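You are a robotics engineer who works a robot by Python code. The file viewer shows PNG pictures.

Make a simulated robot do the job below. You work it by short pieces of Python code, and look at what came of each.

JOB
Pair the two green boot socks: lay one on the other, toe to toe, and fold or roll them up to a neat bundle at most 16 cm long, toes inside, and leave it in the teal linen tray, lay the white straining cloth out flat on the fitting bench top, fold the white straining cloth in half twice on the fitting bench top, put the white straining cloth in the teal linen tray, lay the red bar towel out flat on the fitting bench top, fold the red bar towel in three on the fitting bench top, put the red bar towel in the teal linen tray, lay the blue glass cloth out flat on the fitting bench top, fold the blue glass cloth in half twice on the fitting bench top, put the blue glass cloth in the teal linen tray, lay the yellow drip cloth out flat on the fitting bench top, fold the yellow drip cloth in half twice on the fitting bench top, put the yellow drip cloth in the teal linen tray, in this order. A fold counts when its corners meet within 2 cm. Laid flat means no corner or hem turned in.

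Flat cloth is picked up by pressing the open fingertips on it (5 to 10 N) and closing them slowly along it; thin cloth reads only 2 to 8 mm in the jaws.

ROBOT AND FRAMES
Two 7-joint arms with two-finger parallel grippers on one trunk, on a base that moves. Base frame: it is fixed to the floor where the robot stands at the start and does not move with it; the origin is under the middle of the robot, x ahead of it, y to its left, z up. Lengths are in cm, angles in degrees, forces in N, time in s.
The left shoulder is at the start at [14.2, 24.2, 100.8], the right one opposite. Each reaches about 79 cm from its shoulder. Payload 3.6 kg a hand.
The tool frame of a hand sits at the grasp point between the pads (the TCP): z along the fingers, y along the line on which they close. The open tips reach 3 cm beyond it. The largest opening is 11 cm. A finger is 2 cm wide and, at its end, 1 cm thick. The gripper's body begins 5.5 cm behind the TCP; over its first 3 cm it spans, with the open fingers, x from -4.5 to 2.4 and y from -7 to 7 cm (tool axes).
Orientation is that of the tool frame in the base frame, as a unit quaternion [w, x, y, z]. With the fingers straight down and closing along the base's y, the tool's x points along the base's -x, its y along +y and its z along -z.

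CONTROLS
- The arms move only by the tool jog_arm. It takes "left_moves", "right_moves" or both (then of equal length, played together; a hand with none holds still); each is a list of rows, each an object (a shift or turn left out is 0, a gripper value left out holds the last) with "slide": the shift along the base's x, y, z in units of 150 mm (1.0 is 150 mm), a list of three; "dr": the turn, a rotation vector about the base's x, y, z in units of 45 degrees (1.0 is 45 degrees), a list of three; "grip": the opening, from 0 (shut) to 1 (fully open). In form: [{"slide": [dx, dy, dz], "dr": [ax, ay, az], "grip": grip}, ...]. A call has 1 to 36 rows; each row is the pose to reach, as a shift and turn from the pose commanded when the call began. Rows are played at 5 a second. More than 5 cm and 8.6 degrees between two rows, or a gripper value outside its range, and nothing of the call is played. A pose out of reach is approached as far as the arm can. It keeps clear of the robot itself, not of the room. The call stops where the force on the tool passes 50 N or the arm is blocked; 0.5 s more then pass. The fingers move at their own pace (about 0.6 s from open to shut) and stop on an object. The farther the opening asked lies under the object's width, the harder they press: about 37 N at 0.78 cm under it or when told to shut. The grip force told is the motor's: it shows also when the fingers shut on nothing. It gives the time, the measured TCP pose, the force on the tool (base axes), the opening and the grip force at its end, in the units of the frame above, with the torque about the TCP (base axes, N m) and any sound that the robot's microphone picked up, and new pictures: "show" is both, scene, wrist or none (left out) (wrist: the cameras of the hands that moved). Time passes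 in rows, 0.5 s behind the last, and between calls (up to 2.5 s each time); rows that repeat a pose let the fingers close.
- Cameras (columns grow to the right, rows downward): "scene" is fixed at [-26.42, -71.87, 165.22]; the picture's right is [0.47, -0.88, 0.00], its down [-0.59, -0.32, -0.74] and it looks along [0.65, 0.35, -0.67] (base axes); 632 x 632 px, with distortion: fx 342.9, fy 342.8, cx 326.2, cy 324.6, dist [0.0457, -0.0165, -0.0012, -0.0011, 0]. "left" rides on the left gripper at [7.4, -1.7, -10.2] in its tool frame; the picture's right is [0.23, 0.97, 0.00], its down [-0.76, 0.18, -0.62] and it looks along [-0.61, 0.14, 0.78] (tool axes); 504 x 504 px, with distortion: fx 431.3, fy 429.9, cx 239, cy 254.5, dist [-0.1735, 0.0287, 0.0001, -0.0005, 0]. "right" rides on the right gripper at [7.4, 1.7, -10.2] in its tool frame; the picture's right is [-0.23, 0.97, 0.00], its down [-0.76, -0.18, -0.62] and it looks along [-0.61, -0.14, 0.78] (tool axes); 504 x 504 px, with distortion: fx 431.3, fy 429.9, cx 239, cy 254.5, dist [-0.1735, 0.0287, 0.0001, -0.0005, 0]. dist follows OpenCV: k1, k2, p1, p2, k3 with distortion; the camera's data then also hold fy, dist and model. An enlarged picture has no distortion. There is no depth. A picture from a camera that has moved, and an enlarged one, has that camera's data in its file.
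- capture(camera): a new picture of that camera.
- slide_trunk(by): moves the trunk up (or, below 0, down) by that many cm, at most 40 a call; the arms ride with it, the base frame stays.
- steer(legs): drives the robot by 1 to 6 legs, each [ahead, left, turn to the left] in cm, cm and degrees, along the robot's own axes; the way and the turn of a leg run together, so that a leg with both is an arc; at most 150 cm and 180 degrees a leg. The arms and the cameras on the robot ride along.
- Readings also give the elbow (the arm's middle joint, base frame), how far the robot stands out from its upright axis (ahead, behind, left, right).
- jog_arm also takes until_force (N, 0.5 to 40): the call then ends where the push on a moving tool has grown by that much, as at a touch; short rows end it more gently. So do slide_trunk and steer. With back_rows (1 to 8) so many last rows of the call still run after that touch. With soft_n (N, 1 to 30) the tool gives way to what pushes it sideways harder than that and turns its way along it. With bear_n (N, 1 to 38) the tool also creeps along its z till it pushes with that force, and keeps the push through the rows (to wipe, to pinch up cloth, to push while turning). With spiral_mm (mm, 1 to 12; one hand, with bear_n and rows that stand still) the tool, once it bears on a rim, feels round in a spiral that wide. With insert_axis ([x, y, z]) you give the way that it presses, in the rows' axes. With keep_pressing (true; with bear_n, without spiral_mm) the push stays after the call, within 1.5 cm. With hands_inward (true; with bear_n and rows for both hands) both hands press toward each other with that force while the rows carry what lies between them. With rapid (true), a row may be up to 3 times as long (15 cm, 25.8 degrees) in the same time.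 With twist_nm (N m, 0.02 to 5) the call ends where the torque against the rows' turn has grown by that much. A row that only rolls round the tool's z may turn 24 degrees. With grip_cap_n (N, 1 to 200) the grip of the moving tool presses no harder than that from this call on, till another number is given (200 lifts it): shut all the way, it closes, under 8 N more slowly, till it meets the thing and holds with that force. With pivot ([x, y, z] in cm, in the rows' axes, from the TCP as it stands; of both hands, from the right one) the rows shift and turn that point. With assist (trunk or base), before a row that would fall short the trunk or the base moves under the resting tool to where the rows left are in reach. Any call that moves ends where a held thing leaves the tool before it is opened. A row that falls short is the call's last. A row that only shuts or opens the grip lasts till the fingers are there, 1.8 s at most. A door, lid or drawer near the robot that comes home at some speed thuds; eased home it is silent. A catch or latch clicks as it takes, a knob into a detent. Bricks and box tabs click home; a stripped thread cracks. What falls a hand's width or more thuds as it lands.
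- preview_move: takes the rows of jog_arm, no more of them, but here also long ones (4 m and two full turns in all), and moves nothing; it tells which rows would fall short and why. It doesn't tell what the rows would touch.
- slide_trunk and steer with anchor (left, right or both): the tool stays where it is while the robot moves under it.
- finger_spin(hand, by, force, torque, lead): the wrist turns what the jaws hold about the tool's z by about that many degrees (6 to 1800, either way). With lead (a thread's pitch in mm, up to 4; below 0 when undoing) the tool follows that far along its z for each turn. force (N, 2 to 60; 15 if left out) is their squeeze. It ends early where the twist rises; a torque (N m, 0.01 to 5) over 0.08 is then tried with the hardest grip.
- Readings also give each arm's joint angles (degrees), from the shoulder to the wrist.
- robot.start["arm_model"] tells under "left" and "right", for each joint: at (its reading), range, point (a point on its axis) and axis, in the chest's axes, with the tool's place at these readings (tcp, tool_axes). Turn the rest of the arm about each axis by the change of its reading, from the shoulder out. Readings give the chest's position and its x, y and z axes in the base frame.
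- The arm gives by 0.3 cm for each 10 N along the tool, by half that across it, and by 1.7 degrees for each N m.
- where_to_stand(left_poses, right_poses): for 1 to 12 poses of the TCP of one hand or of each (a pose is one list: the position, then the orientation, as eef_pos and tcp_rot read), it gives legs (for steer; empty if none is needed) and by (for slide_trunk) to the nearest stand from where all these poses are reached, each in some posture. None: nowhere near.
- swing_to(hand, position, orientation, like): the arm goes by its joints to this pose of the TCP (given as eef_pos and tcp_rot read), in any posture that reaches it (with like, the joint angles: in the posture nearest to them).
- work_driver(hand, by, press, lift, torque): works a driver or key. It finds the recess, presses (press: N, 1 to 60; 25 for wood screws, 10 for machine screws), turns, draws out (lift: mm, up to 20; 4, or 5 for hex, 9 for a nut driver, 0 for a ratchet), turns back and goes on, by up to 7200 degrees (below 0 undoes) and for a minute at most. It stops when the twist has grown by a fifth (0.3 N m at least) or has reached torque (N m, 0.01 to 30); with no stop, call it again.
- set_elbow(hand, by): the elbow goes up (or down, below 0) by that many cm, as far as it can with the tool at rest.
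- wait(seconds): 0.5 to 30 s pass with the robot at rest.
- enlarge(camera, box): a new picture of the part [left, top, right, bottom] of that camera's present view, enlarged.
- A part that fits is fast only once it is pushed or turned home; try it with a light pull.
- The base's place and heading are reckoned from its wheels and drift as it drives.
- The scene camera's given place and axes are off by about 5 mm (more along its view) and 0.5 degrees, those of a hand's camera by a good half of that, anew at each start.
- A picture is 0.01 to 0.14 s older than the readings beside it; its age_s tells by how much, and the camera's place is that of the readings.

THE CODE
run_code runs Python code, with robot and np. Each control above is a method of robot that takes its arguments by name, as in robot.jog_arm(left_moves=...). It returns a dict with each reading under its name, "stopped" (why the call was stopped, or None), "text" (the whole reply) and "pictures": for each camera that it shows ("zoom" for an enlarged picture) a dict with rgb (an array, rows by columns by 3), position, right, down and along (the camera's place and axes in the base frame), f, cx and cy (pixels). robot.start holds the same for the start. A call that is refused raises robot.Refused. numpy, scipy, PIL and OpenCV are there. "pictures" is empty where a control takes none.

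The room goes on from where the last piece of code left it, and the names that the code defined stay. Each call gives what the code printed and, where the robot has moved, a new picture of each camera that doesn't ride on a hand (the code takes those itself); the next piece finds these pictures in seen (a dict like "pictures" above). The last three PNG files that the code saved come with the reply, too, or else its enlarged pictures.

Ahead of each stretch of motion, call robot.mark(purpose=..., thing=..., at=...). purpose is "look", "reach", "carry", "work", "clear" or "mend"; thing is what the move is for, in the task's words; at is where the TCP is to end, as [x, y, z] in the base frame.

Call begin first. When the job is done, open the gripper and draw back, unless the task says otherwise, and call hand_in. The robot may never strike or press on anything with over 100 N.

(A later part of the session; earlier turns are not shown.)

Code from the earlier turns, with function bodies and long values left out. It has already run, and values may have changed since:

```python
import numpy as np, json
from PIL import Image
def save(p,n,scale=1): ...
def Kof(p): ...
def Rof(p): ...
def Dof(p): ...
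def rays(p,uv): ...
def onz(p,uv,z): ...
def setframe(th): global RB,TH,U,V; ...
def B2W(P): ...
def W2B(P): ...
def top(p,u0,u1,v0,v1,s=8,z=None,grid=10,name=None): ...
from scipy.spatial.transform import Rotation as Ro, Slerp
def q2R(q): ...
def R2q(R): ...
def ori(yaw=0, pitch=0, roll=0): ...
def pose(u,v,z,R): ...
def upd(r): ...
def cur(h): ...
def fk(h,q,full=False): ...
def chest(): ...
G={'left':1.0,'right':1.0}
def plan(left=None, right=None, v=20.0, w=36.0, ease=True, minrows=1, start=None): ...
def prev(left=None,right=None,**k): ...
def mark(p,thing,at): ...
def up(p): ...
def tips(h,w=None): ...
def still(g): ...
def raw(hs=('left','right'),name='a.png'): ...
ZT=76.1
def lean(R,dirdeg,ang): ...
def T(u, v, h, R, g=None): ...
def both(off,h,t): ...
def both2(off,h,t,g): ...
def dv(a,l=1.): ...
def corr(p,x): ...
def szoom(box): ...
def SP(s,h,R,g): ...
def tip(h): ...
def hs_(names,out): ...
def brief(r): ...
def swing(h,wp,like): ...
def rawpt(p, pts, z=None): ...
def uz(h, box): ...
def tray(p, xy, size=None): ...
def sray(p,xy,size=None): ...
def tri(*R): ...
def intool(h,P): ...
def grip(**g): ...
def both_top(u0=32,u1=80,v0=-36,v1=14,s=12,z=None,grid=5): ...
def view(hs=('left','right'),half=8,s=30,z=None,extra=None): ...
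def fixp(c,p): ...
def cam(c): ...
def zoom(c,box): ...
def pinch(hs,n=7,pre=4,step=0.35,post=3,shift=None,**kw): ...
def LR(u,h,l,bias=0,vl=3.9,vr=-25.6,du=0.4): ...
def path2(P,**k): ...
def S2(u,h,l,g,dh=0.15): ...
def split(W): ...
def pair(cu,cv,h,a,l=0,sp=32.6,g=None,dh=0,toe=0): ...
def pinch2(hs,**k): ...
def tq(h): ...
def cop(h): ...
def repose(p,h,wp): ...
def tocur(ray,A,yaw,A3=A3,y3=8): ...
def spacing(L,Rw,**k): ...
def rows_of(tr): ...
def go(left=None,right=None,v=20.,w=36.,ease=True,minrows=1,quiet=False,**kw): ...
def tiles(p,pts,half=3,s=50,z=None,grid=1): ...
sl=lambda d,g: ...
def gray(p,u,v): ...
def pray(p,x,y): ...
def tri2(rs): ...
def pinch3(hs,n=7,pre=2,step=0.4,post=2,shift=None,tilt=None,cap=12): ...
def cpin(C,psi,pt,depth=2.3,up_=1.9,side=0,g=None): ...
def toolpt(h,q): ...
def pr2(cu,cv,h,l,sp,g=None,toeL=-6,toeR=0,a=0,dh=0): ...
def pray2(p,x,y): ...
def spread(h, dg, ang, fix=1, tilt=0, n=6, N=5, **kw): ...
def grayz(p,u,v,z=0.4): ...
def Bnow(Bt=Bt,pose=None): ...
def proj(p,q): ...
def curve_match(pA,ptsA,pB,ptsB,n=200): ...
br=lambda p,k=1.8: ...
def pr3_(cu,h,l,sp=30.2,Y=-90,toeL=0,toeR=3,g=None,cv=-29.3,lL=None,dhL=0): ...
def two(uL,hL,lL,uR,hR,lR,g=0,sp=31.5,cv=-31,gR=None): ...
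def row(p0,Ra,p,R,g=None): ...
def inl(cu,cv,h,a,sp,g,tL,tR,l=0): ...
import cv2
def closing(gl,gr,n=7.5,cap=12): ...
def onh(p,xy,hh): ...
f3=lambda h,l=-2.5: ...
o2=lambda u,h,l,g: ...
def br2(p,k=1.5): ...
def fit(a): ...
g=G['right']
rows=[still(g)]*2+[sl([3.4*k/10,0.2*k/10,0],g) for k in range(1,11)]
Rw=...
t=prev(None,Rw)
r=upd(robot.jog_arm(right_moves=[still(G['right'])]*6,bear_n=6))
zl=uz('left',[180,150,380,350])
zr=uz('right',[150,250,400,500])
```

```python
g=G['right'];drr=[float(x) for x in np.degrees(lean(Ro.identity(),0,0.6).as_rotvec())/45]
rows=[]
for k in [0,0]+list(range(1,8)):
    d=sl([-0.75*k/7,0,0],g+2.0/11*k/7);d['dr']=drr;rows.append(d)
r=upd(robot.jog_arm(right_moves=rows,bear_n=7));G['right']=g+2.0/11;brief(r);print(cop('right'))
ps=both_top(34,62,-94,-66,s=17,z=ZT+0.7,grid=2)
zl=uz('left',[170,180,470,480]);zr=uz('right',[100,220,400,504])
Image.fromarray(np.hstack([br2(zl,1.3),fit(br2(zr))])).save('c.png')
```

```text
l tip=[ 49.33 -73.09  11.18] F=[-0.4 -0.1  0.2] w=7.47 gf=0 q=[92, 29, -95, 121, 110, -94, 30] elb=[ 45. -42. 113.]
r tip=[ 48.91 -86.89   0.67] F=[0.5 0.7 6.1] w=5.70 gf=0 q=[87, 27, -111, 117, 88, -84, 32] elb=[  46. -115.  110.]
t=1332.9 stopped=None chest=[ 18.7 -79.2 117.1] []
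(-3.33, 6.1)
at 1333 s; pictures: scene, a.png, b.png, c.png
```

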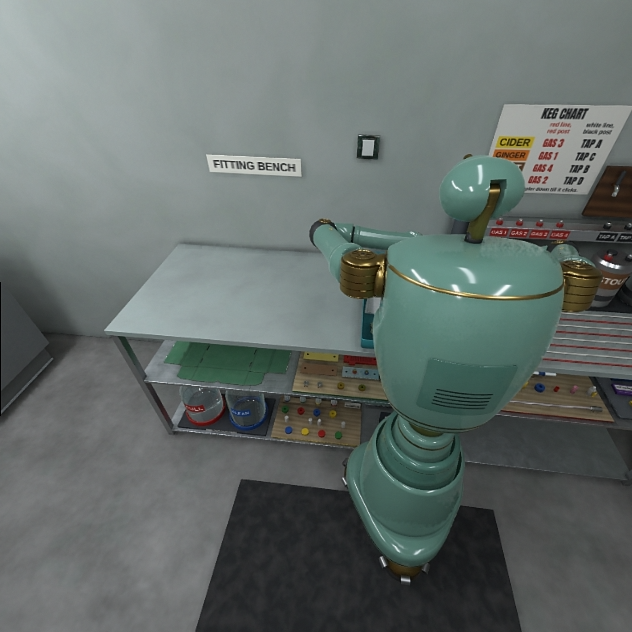

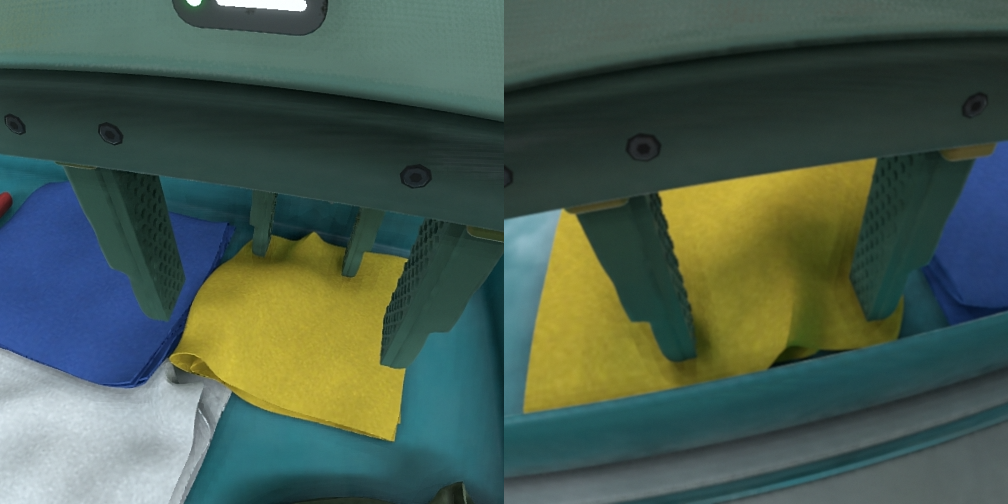

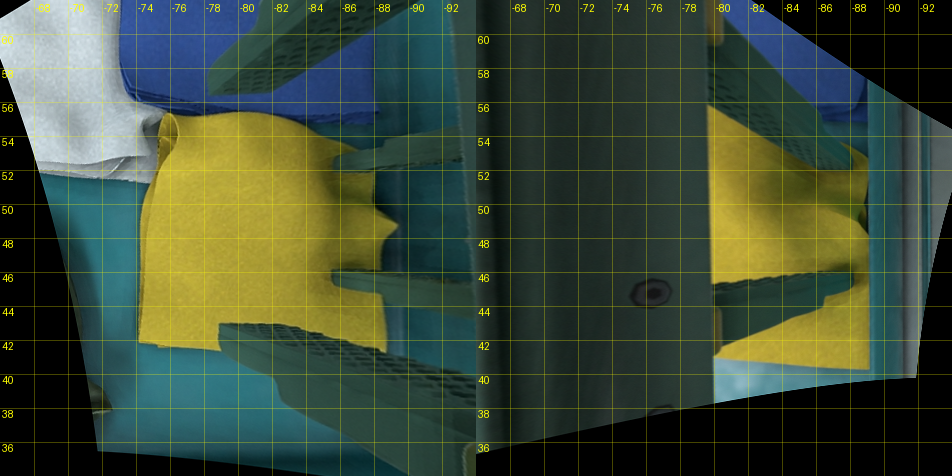

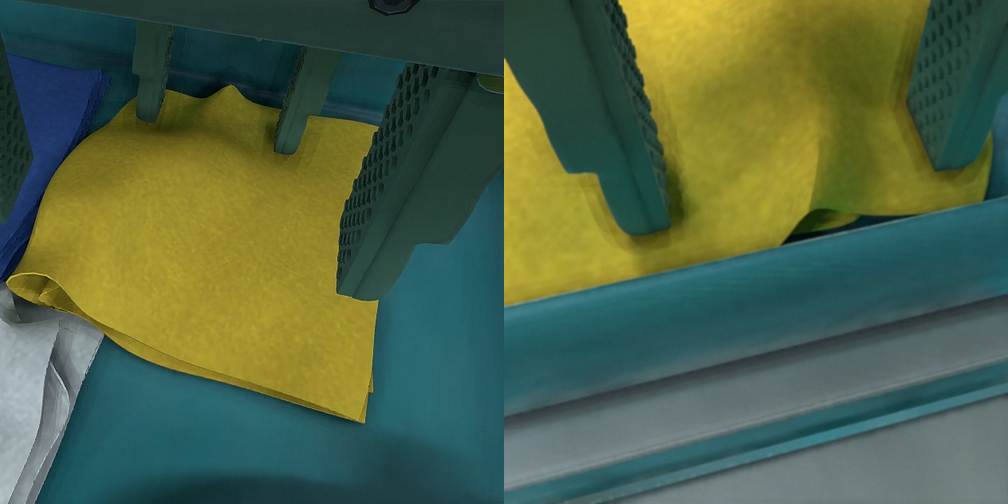

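```python
g=G['right'];drr=[float(x) for x in np.degrees(lean(Ro.identity(),0,0.5).as_rotvec())/45]
rows=[]
for k in [0]+list(range(1,6)):
    d=sl([-0.1*k/5,0,0],g+1.1/11*k/5);d['dr']=drr;rows.append(d)
r=upd(robot.jog_arm(right_moves=rows,bear_n=7));G['right']=g+1.1/11;brief(r);print(cop('right'))
ps=both_top(34,62,-94,-66,s=17,z=ZT+0.7,grid=2)
zl=uz('left',[170,180,470,480]);zr=uz('right',[0,104,400,504])
Image.fromarray(np.hstack([br2(zl,1.3),fit(br2(zr))])).save('c.png')
```

```text
l tip=[ 49.33 -73.09  11.18] F=[ 0.4 -0.7 -0.1] w=7.47 gf=0 q=[92, 29, -95, 121, 110, -94, 30] elb=[ 45. -42. 113.]
r tip=[ 48.75 -86.89   0.63] F=[1.  1.3 7.9] w=6.73 gf=0 q=[87, 27, -111, 117, 88, -85, 32] elb=[  46. -115.  110.]
t=1339.4 stopped=None chest=[ 18.7 -79.2 117.1] []
(0.36, 7.8)
at 1339 s; pictures: scene, a.png, b.png, c.png
```

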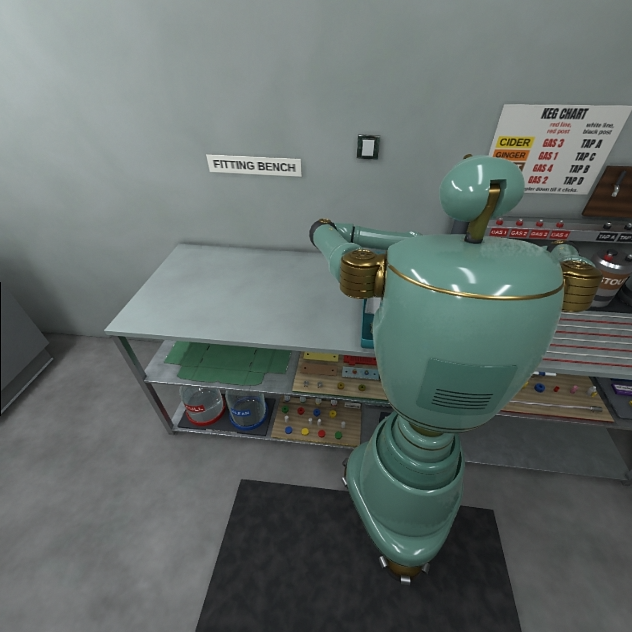

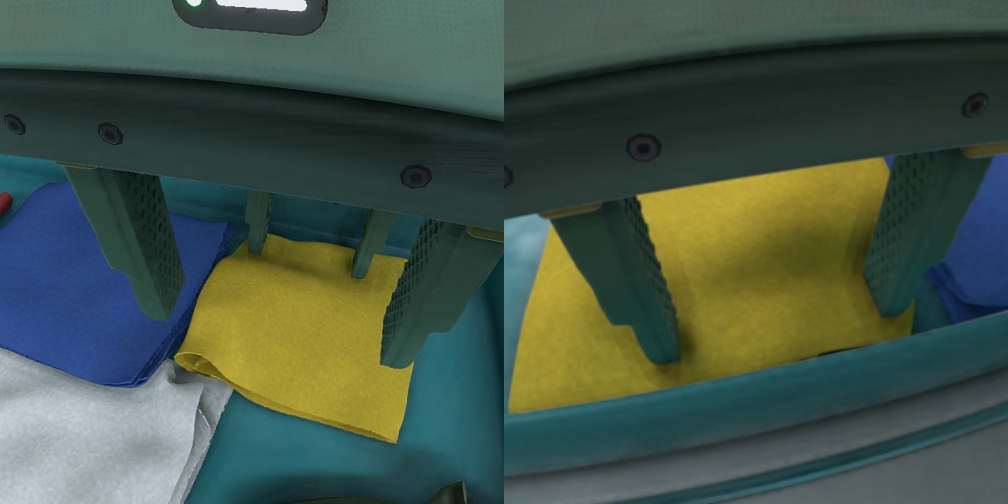

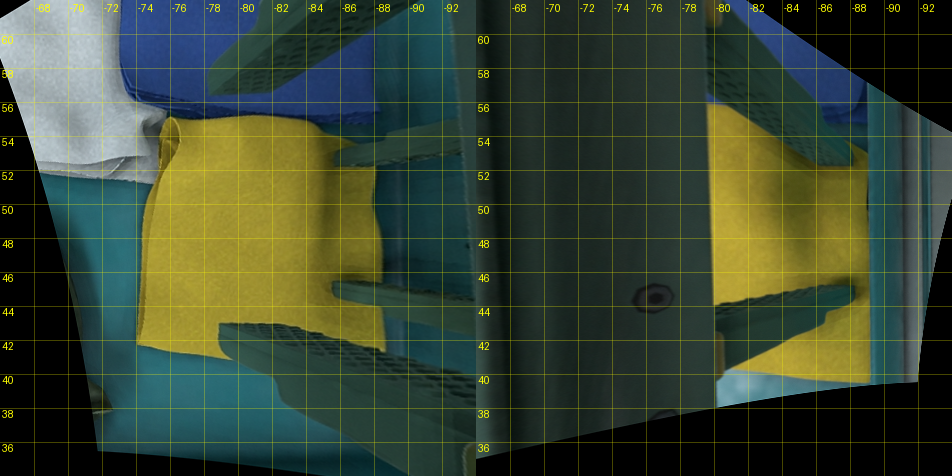

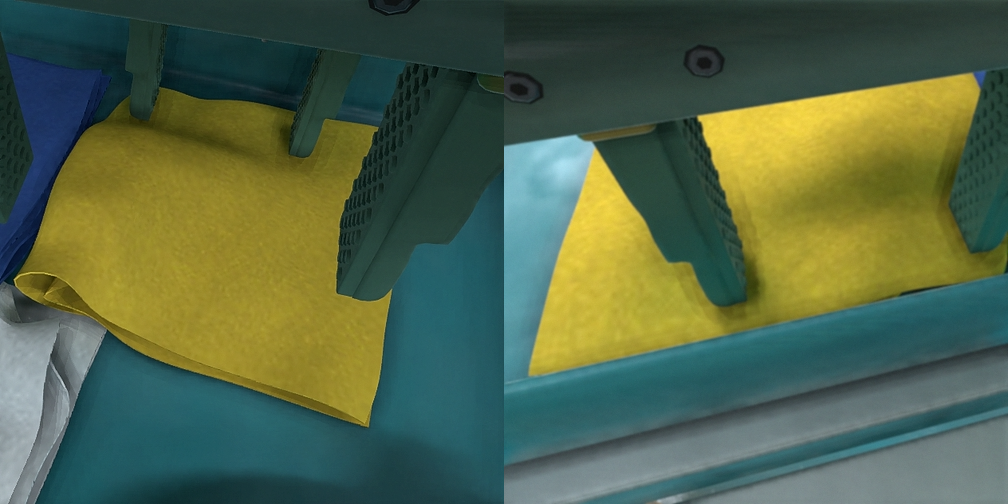

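```python
mark('clear','yellow drip cloth in the teal linen tray',[48,-86.5,ZT+14])
Rw=[T(48.75,-86.9,3.5,lean(ori(90,1),0,1),6.7),T(48,-86.3,11,lean(ori(90,3),0,-2),8)]
r=go(None,Rw,v=10)
ps=both_top(34,62,-94,-66,s=17,z=ZT+0.7,grid=2)
z1=uz('left',[355,390,445,480]);z2=uz('left',[160,300,280,420]);z3=uz('right',[100,400,204,504]);z4=uz('right',[280,330,420,470])
Image.fromarray(np.vstack([np.hstack([br2(z1,1.3),br2(z2,1.3)]),np.hstack([br2(z3,1.3),br2(z4,1.3)])])).save('c.png')
```

```text
l tip=[ 49.34 -73.09  11.18] F=[ 0.6  0.6 -0.5] w=7.47 gf=0 q=[92, 29, -95, 121, 110, -94, 30] elb=[ 45. -42. 113.]
r tip=[ 48.05 -86.42  10.84] F=[ 0.5 -0.4 -0.3] w=7.94 gf=0 q=[101, 30, -106, 125, 108, -88, 33] elb=[  46. -116.  117.]
t=1341.2 stopped=None chest=[ 18.8 -79.2 117.1] []
at 1341 s; pictures: scene, a.png, b.png, c.png
```

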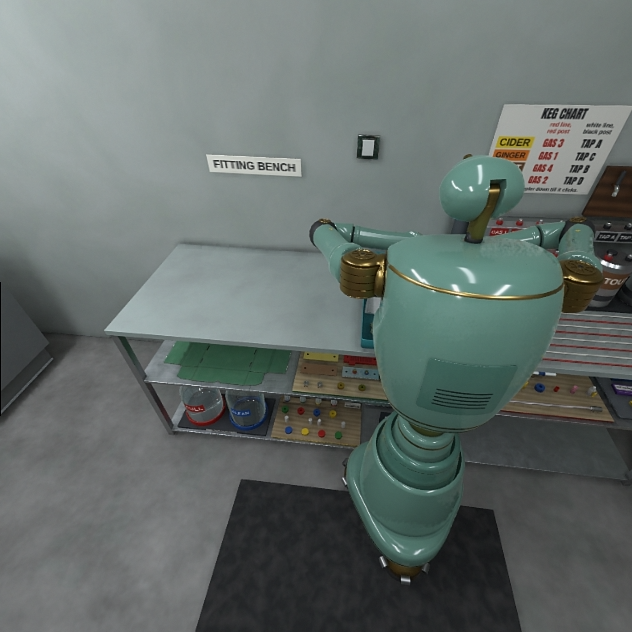

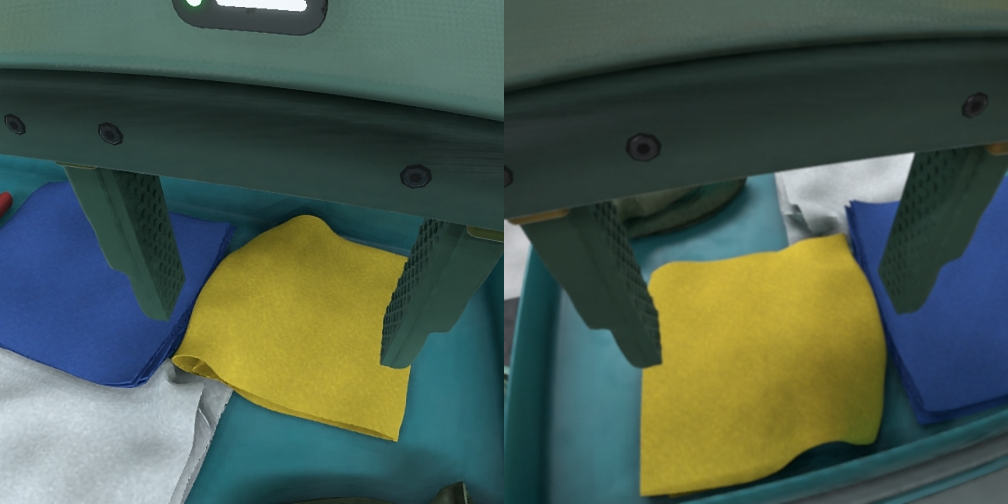

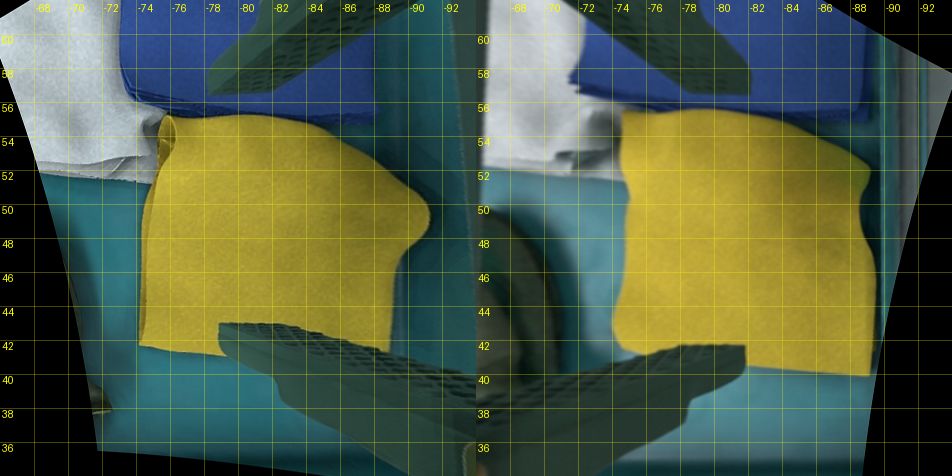

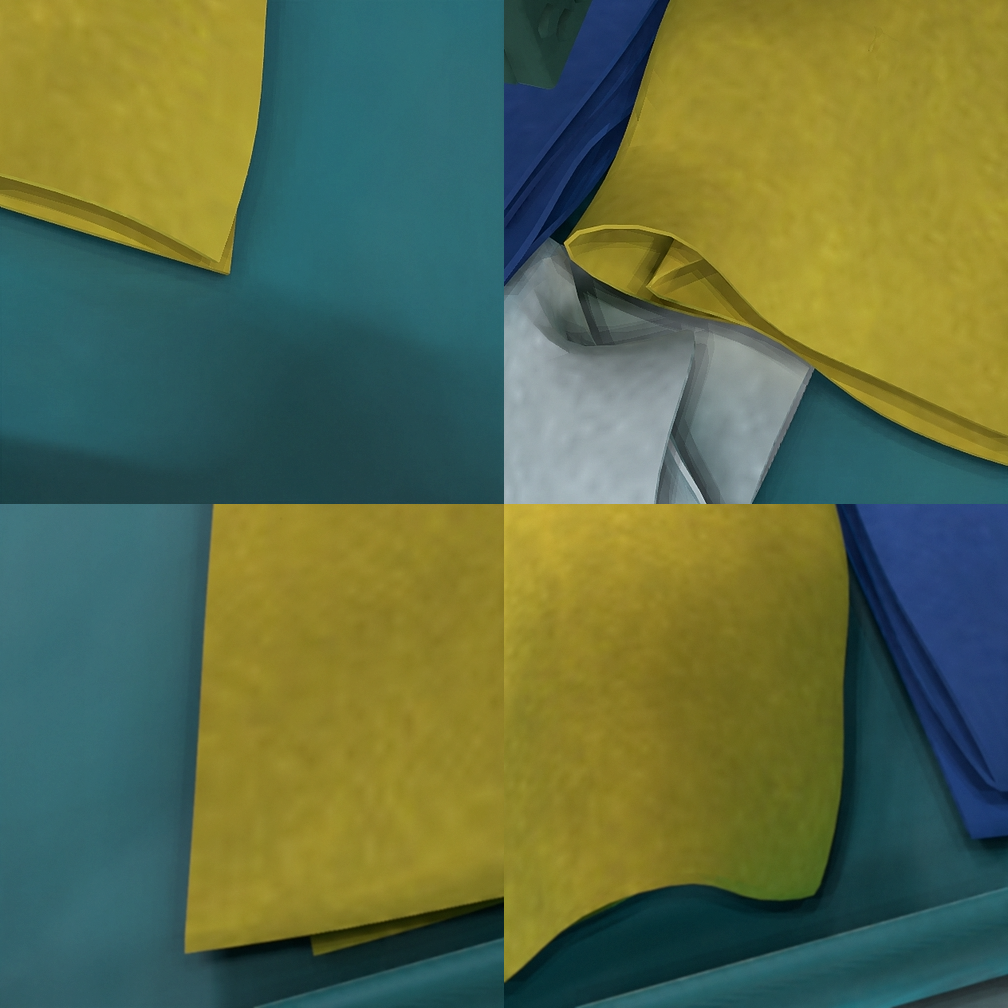

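```python
z2=uz('left',[166,332,236,402]);im=up(z2).astype(float)
im=cv2.resize(im,(1008,1008),interpolation=cv2.INTER_CUBIC);y=im[...,:2].mean(2)
Image.fromarray(np.clip((im/255)**0.75*1.5*255-40,0,255).astype('u1')).save('a.png')
```

```text
code385:4: RuntimeWarning: invalid value encountered in power
  Image.fromarray(np.clip((im/255)**0.75*1.5*255-40,0,255).astype('u1')).save('a.png')
code385:4: RuntimeWarning: invalid value encountered in cast
  Image.fromarray(np.clip((im/255)**0.75*1.5*255-40,0,255).astype('u1')).save('a.png')
at 1341 s; pictures: a.png
```

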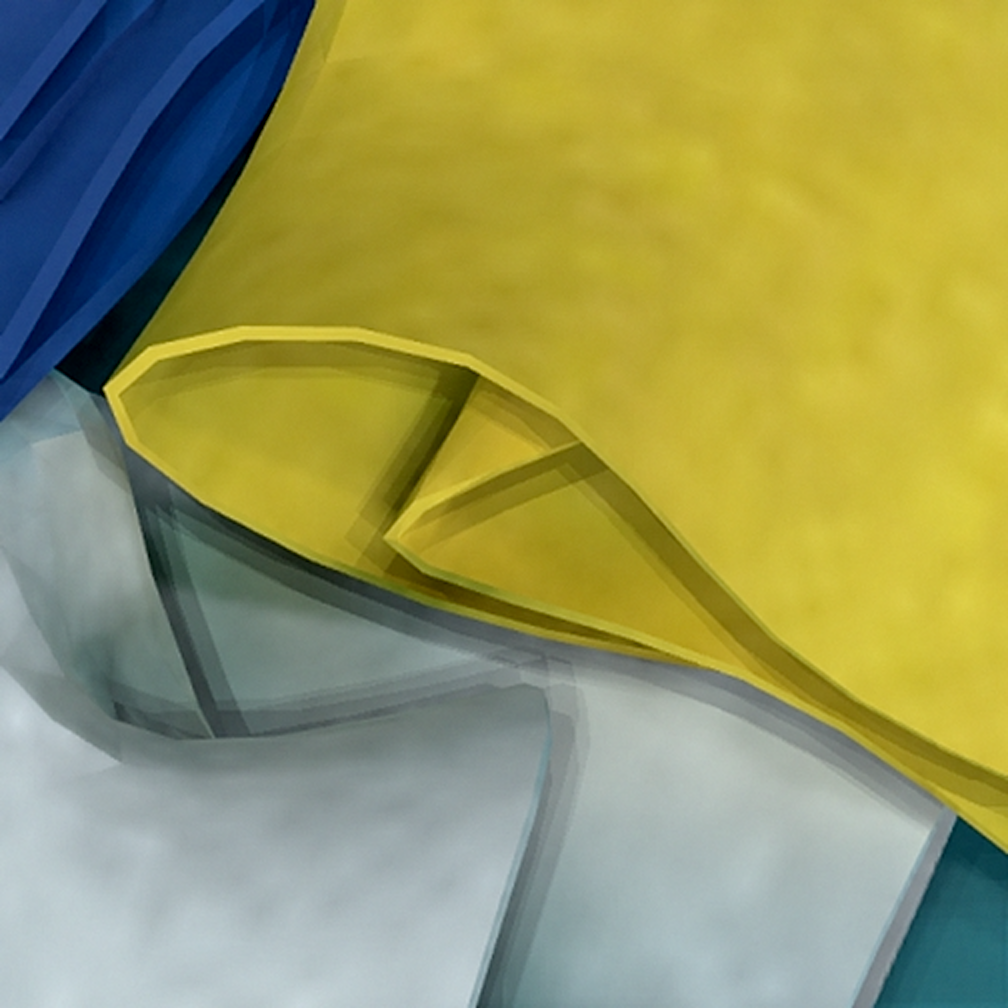

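```python
Lw=[T(56,-70,13,lean(ori(-90,8),0,0),9),T(66,-66,13,lean(ori(-90,10),0,4),11)]
Rw=[T(55,-86,13,lean(ori(90,2),0,0),9.5),T(65,-85,14,lean(ori(90,2),0,4),11)]
t=prev(Lw,Rw)
if 'every' in t:
    mark('look','folded cloths in the teal linen tray',[65.5,-75.5,ZT+16])
    r=go(Lw,Rw,v=14)
    ps=both_top(48,90,-94,-54,s=12,z=ZT+1,grid=5)
```

```text
6 rows: every row is in reach
l tip=[ 65.66 -66.22  13.3 ] F=[-0.1  0.6  1.2] w=10.75 gf=0 q=[91, 35, -86, 95, 111, -94, -3] elb=[ 43. -39. 113.]
r tip=[ 64.85 -84.97  14.07] F=[ 0.4 -0.5 -0.7] w=10.85 gf=0 q=[102, 22, -99, 92, 115, -93, 9] elb=[  48. -111.  117.]
t=1343.3 stopped=None chest=[ 18.8 -79.2 117.1] []
at 1343 s; pictures: scene, t2.png, a.png, b.png
```

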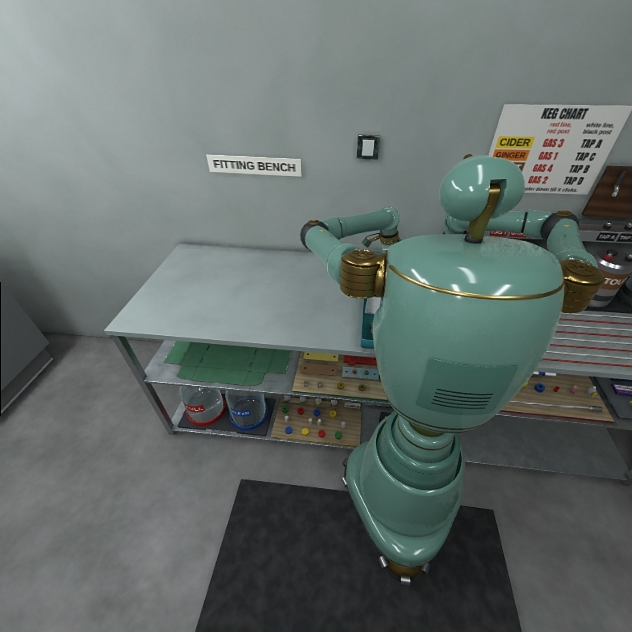

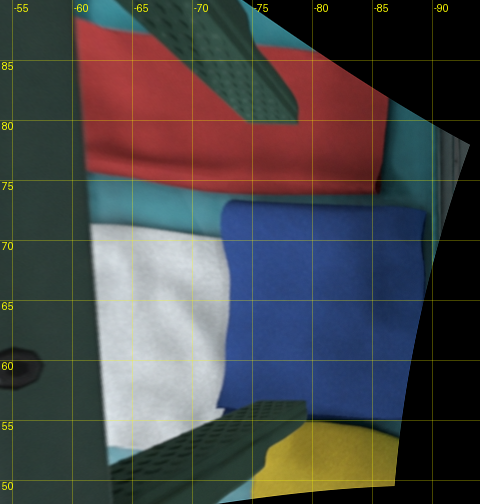

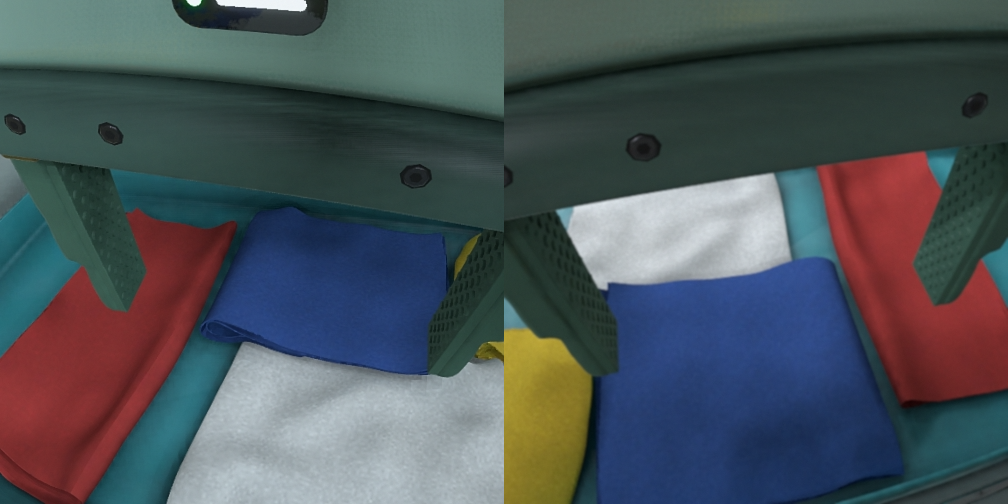

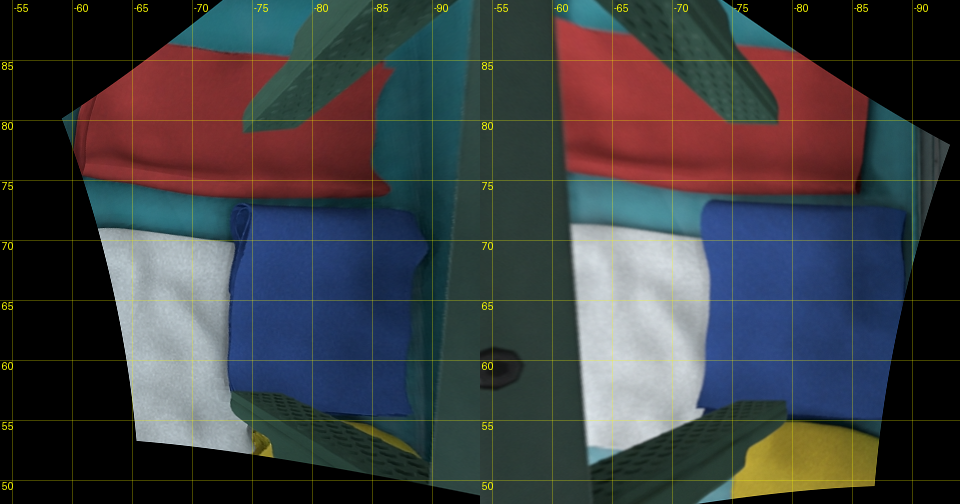

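```python
z1=uz('left',[190,295,280,385]);z2=uz('left',[445,310,504,390]);z3=uz('left',[0,420,100,504])
Image.fromarray(np.hstack([fit(br2(z1,1.8)),fit(br2(z2,1.3)),fit(br2(z3,1.5))])).save('a.png')
```

```text
at 1343 s; pictures: a.png
```

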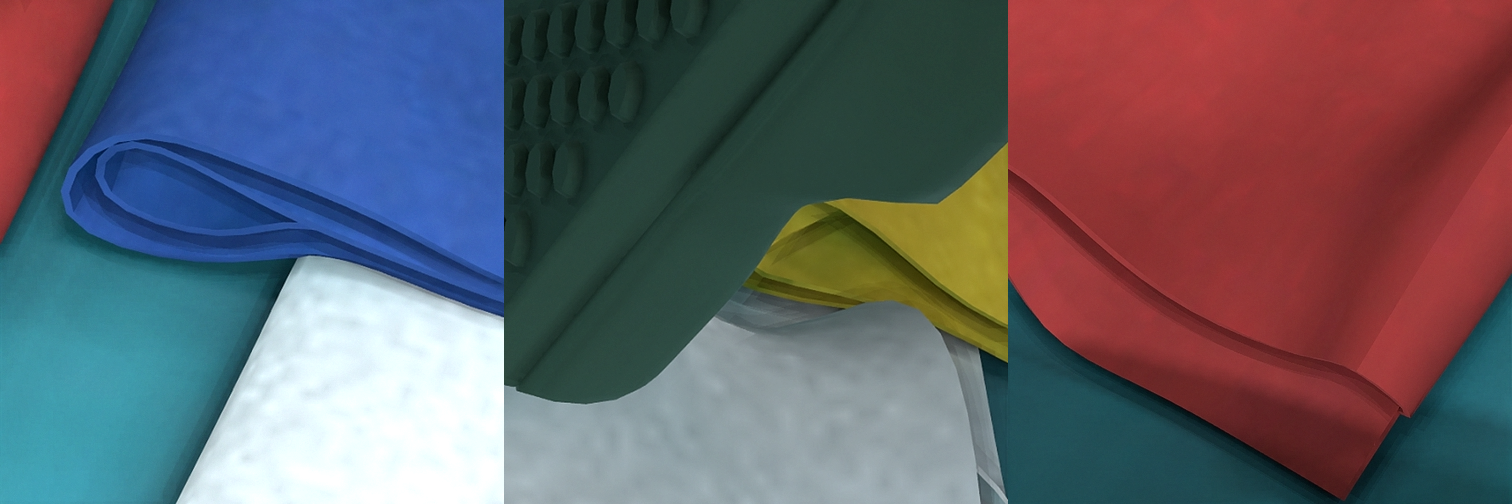

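```python
a_=-7;sp_=10.5;cv_=-81.8
W=[inl(54,-79,10,-3,15,7.5,10,3,-1),inl(44.6,cv_,5,a_,sp_+0.5,5.2,11,4,0)]
Lw,Rw=split(W);t=prev(Lw,Rw)
W2=W+[inl(44.4,cv_,0.6,a_,sp_,5.2,11,4,0),inl(46,cv_,6,a_,sp_,0,10,5,-2),inl(51,cv_+0.5,14,-3,sp_,0,9,7,-3),inl(50,cv_+1.5,24,0,sp_,0,8,8,-8),inl(48,-79.2,31,0,sp_,0,8,8,-12)]
t2=prev(*split(W2))
```

```text
8 rows: every row is in reach
17 rows: every row is in reach
at 1343 s; pictures: scene
```

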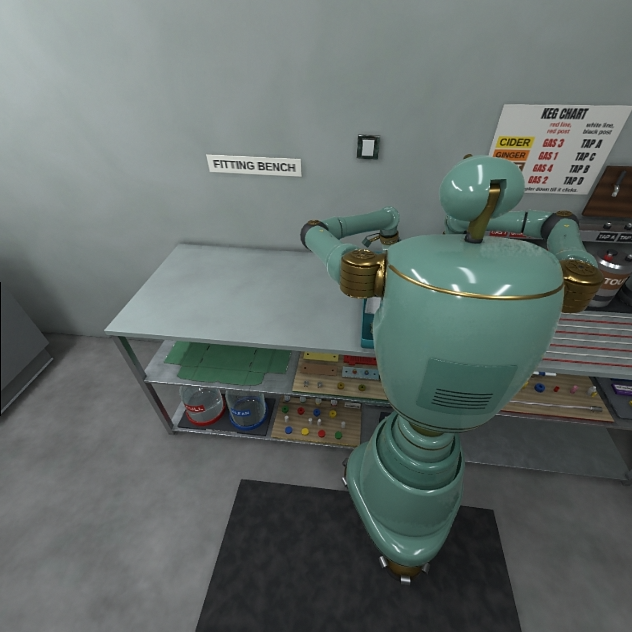

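```python
mark('mend','top half of the yellow drip cloth, to redo its second fold',[44.4,cv_,ZT+3.6])
r=go(Lw,Rw,v=14,grip_cap_n=30)
ps=view(half=8,z=ZT+0.8)
zl=uz('left',[20,250,270,500]);Image.fromarray(br2(zl,1.3)).save('c.png')
```

```text
l tip=[ 45.35 -76.3    4.67] F=[ 0.1  0.3 -0.1] w=5.15 gf=0 q=[79, 26, -98, 123, 90, -90, 27] elb=[ 44. -43. 106.]
r tip=[ 44.01 -87.17   4.87] F=[-0.5 -0.4  0.6] w=5.24 gf=0 q=[91, 30, -111, 131, 89, -86, 49] elb=[  45. -116.  112.]
t=1346.0 stopped=None chest=[ 18.7 -79.2 117.1] []
at 1346 s; pictures: scene, a.png, b.png, c.png
```

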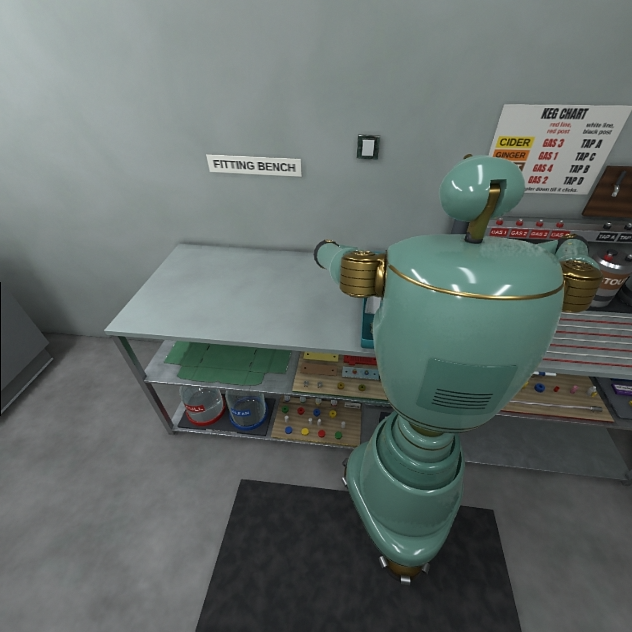

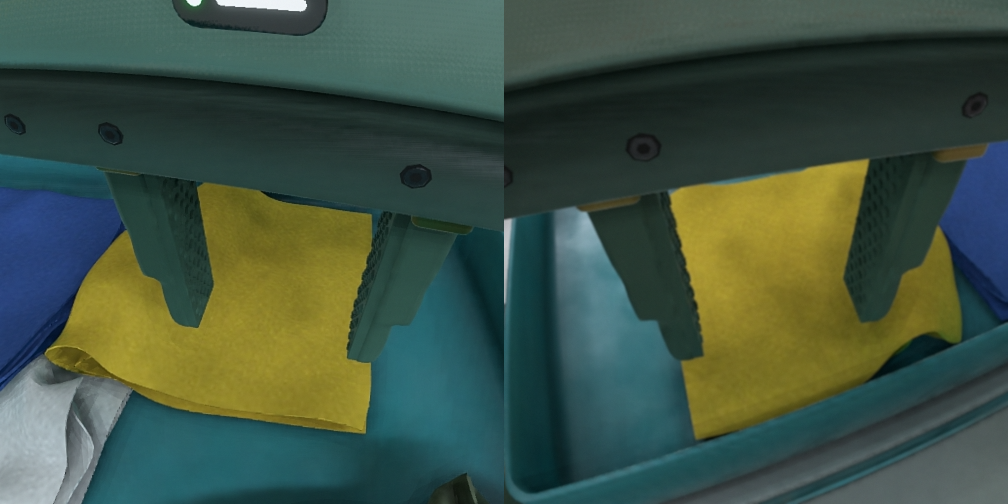

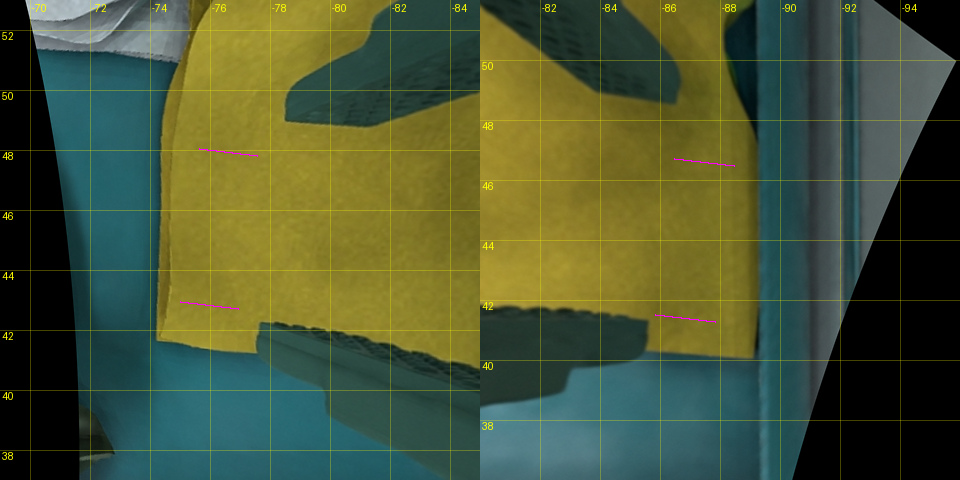

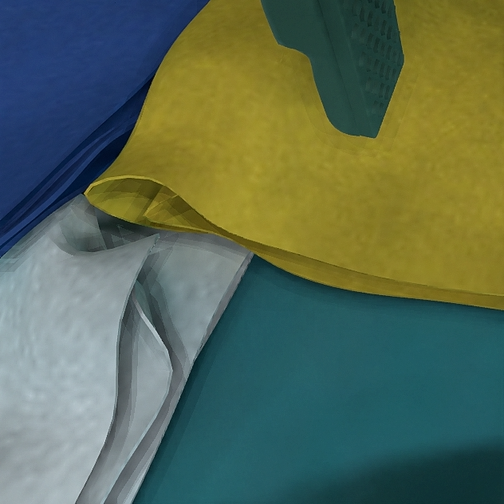

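```python
W=[inl(44.45,-81.85,1.1,a_,10.45,5.2,11,4,0)]
r=go(*split(W),v=7,quiet=True)
r=upd(robot.jog_arm(left_moves=[still(G['left'])]*5,right_moves=[still(G['right'])]*5,bear_n=6.5));brief(r);print(cop('left'),cop('right'))
ps=view(half=8,z=ZT+0.7)
```

```text
l tip=[ 45.25 -76.74   0.72] F=[0.  1.6 5.9] w=5.15 gf=0 q=[74, 25, -99, 118, 84, -88, 25] elb=[ 43. -44. 103.]
r tip=[ 43.95 -86.8    0.57] F=[ 0.3 -1.5  6.9] w=5.24 gf=0 q=[85, 29, -113, 126, 82, -84, 47] elb=[  45. -116.  109.]
t=1348.4 stopped=None chest=[ 18.7 -79.  117.1] ['left_mean force: [-0.08, 0.75, 2.86]', 'right_mean force: [0.16, -0.16, 1.99]']
(-0.52, 6.1) (1.85, 7.0)
at 1348 s; pictures: scene, t.png, a.png, b.png
```

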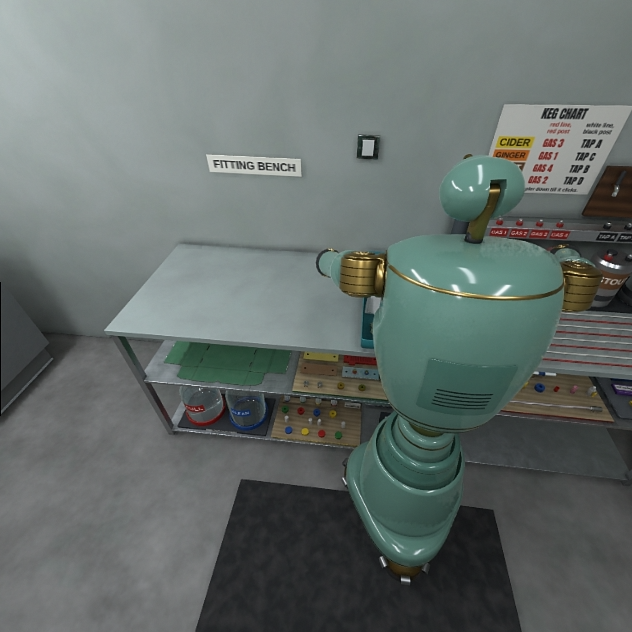

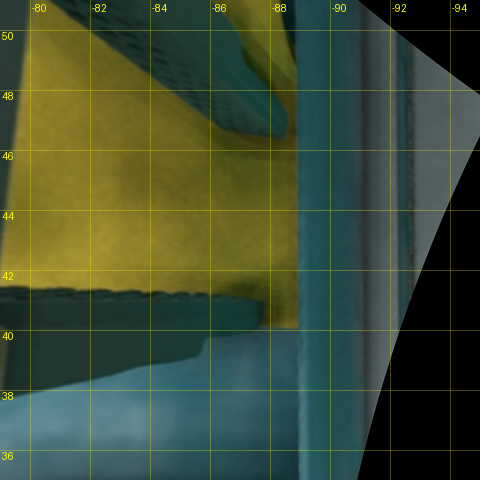

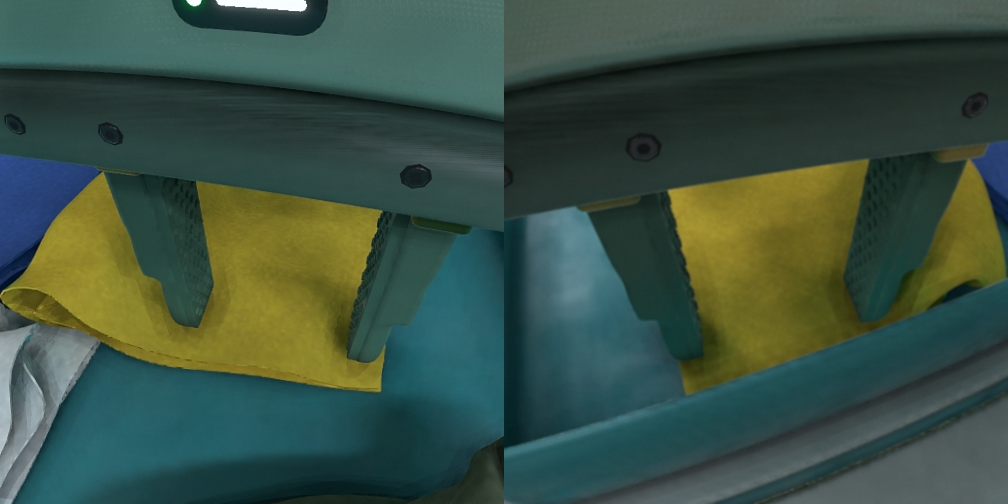

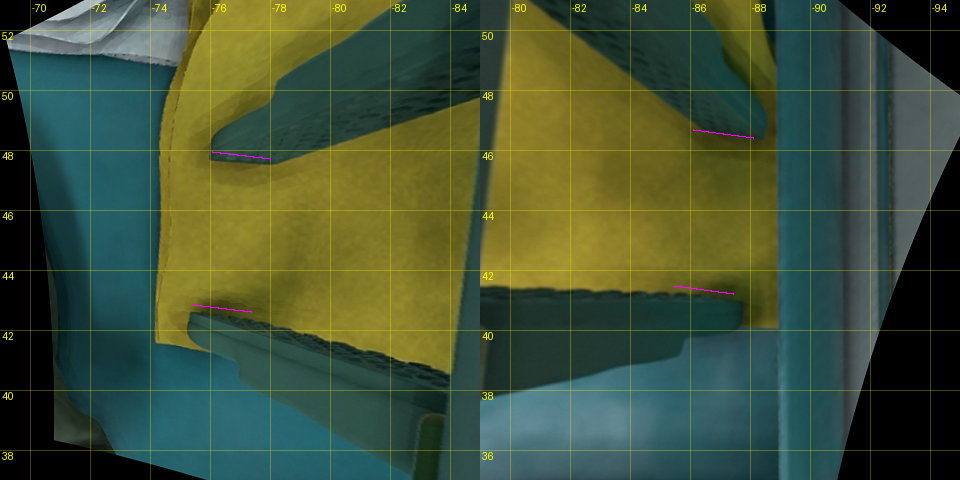

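```python
def closing2(gl,gr,ang,n=6,cap=12,fix=1.):
    mv={}
    for h,gs in(('left',gl),('right',gr)):
        g0=G[h]*11;mv[h+'_moves']=[sl(list(dv(ang,fix*(g0-max(g,0.3))/2+0.02*(i+1)/len(gs)))+[0],g/11) for i,g in enumerate(gs)]
    r=upd(robot.jog_arm(**mv,bear_n=n,grip_cap_n=cap));G['left']=gl[-1]/11;G['right']=gr[-1]/11;brief(r);return r
r=closing2([5.2,5.2,5.2,4.8,4.4,4.0,3.6],[4.8,4.4,4.0,3.6,3.2,2.8,2.4],a_,n=5.5)
ps=view(half=8,z=ZT+0.7)
zl=uz('left',[170,250,420,500]);zr=uz('right',[130,200,380,450])
Image.fromarray(np.hstack([br2(zl,1.4),br2(zr)])).save('c.png')
```

```text
l tip=[ 46.1  -76.87   0.8 ] F=[-0.4 -0.6  5. ] w=3.45 gf=1 q=[74, 24, -99, 117, 84, -87, 24] elb=[ 43. -44. 104.]
r tip=[ 45.24 -86.88   0.66] F=[-1.4 -0.1  5.2] w=2.23 gf=1 q=[86, 29, -112, 124, 84, -84, 44] elb=[  45. -115.  109.]
t=1350.9 stopped=None chest=[ 18.7 -79.  117. ] []
at 1351 s; pictures: scene, a.png, b.png, c.png
```

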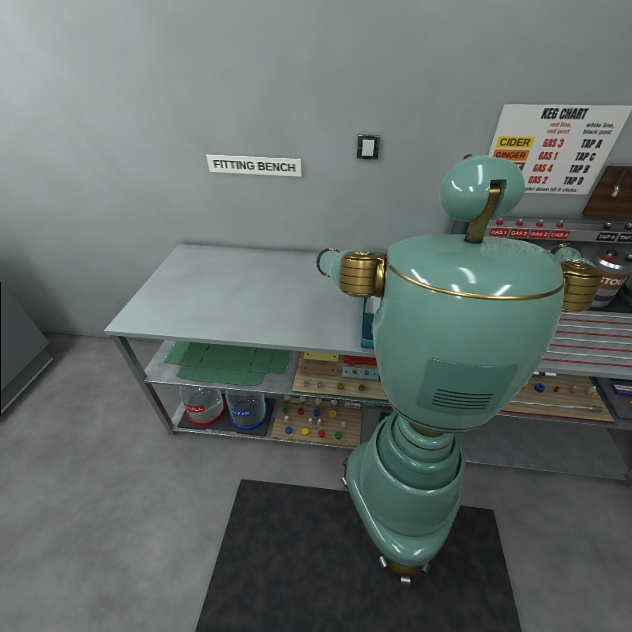

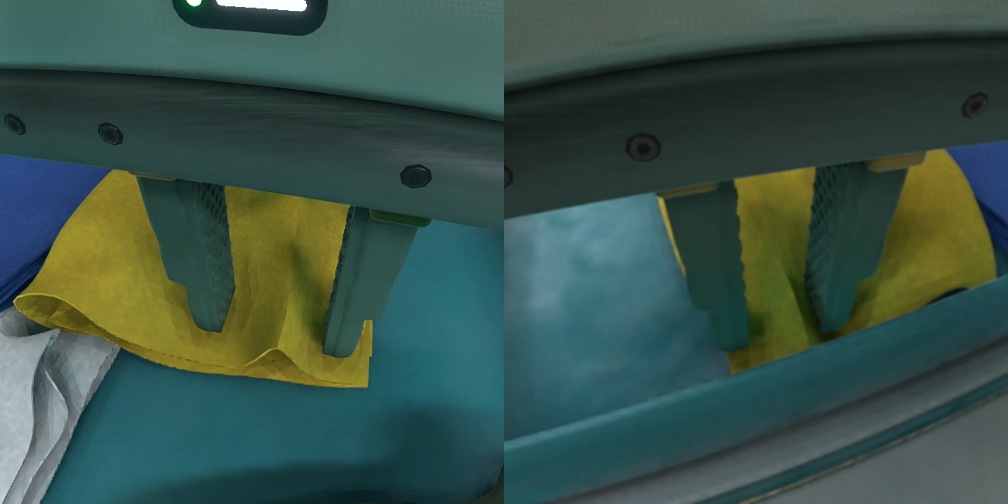

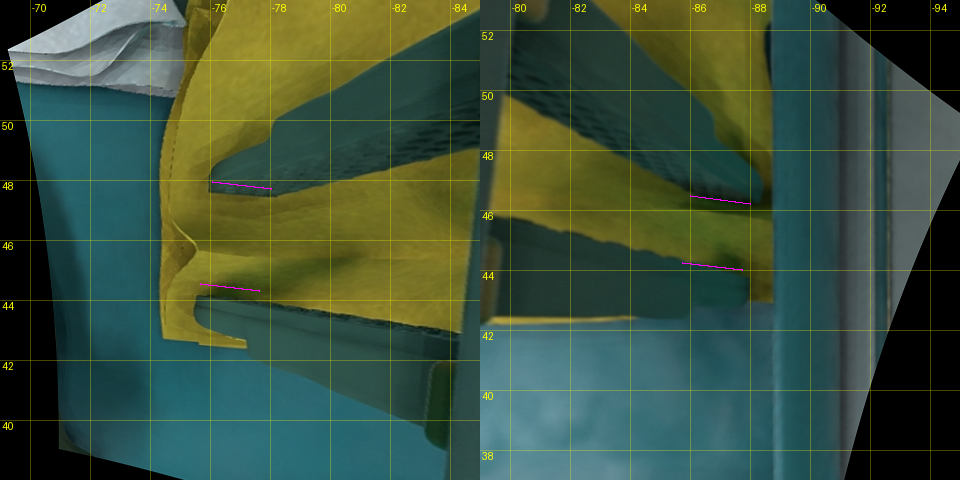

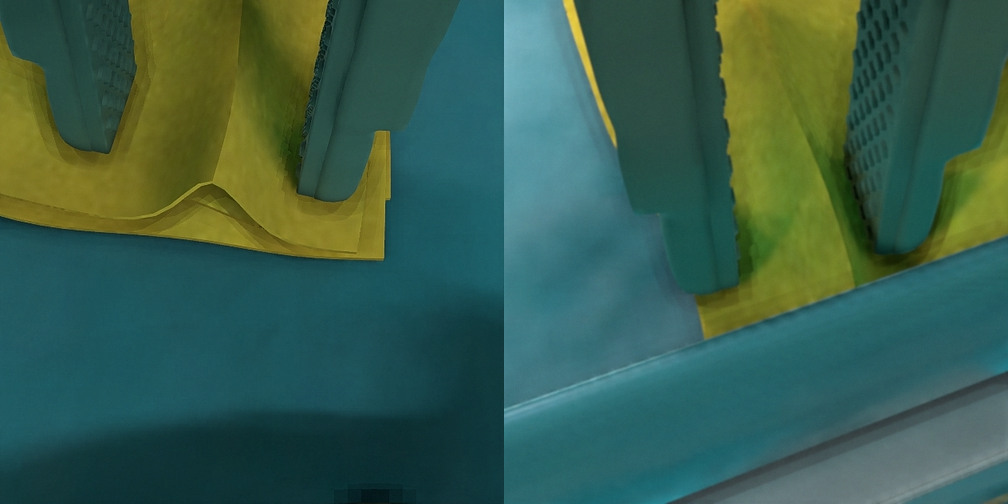

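```python
r=closing2([3.2,2.8,2.4,2.0,1.6,1.2,0.8,0.4,0,0,0],[2.4]*11,a_,n=5)
ps=view(half=8,z=ZT+0.7)
zl=uz('left',[170,270,370,470]);zr=uz('right',[130,200,380,450])
Image.fromarray(np.hstack([br2(zl,1.4),br2(zr)])).save('c.png')
```

```text
l tip=[ 47.49 -77.1    0.9 ] F=[-0.6  0.4  3.7] w=0.23 gf=12 q=[75, 24, -98, 114, 86, -86, 20] elb=[ 43. -45. 104.]
r tip=[ 45.29 -87.04   0.59] F=[-0.3  0.4  4.4] w=2.42 gf=0 q=[86, 29, -112, 124, 84, -83, 44] elb=[  45. -116.  109.]
t=1353.9 stopped=None chest=[ 18.7 -79.  117. ] []
at 1354 s; pictures: scene, a.png, b.png, c.png
```

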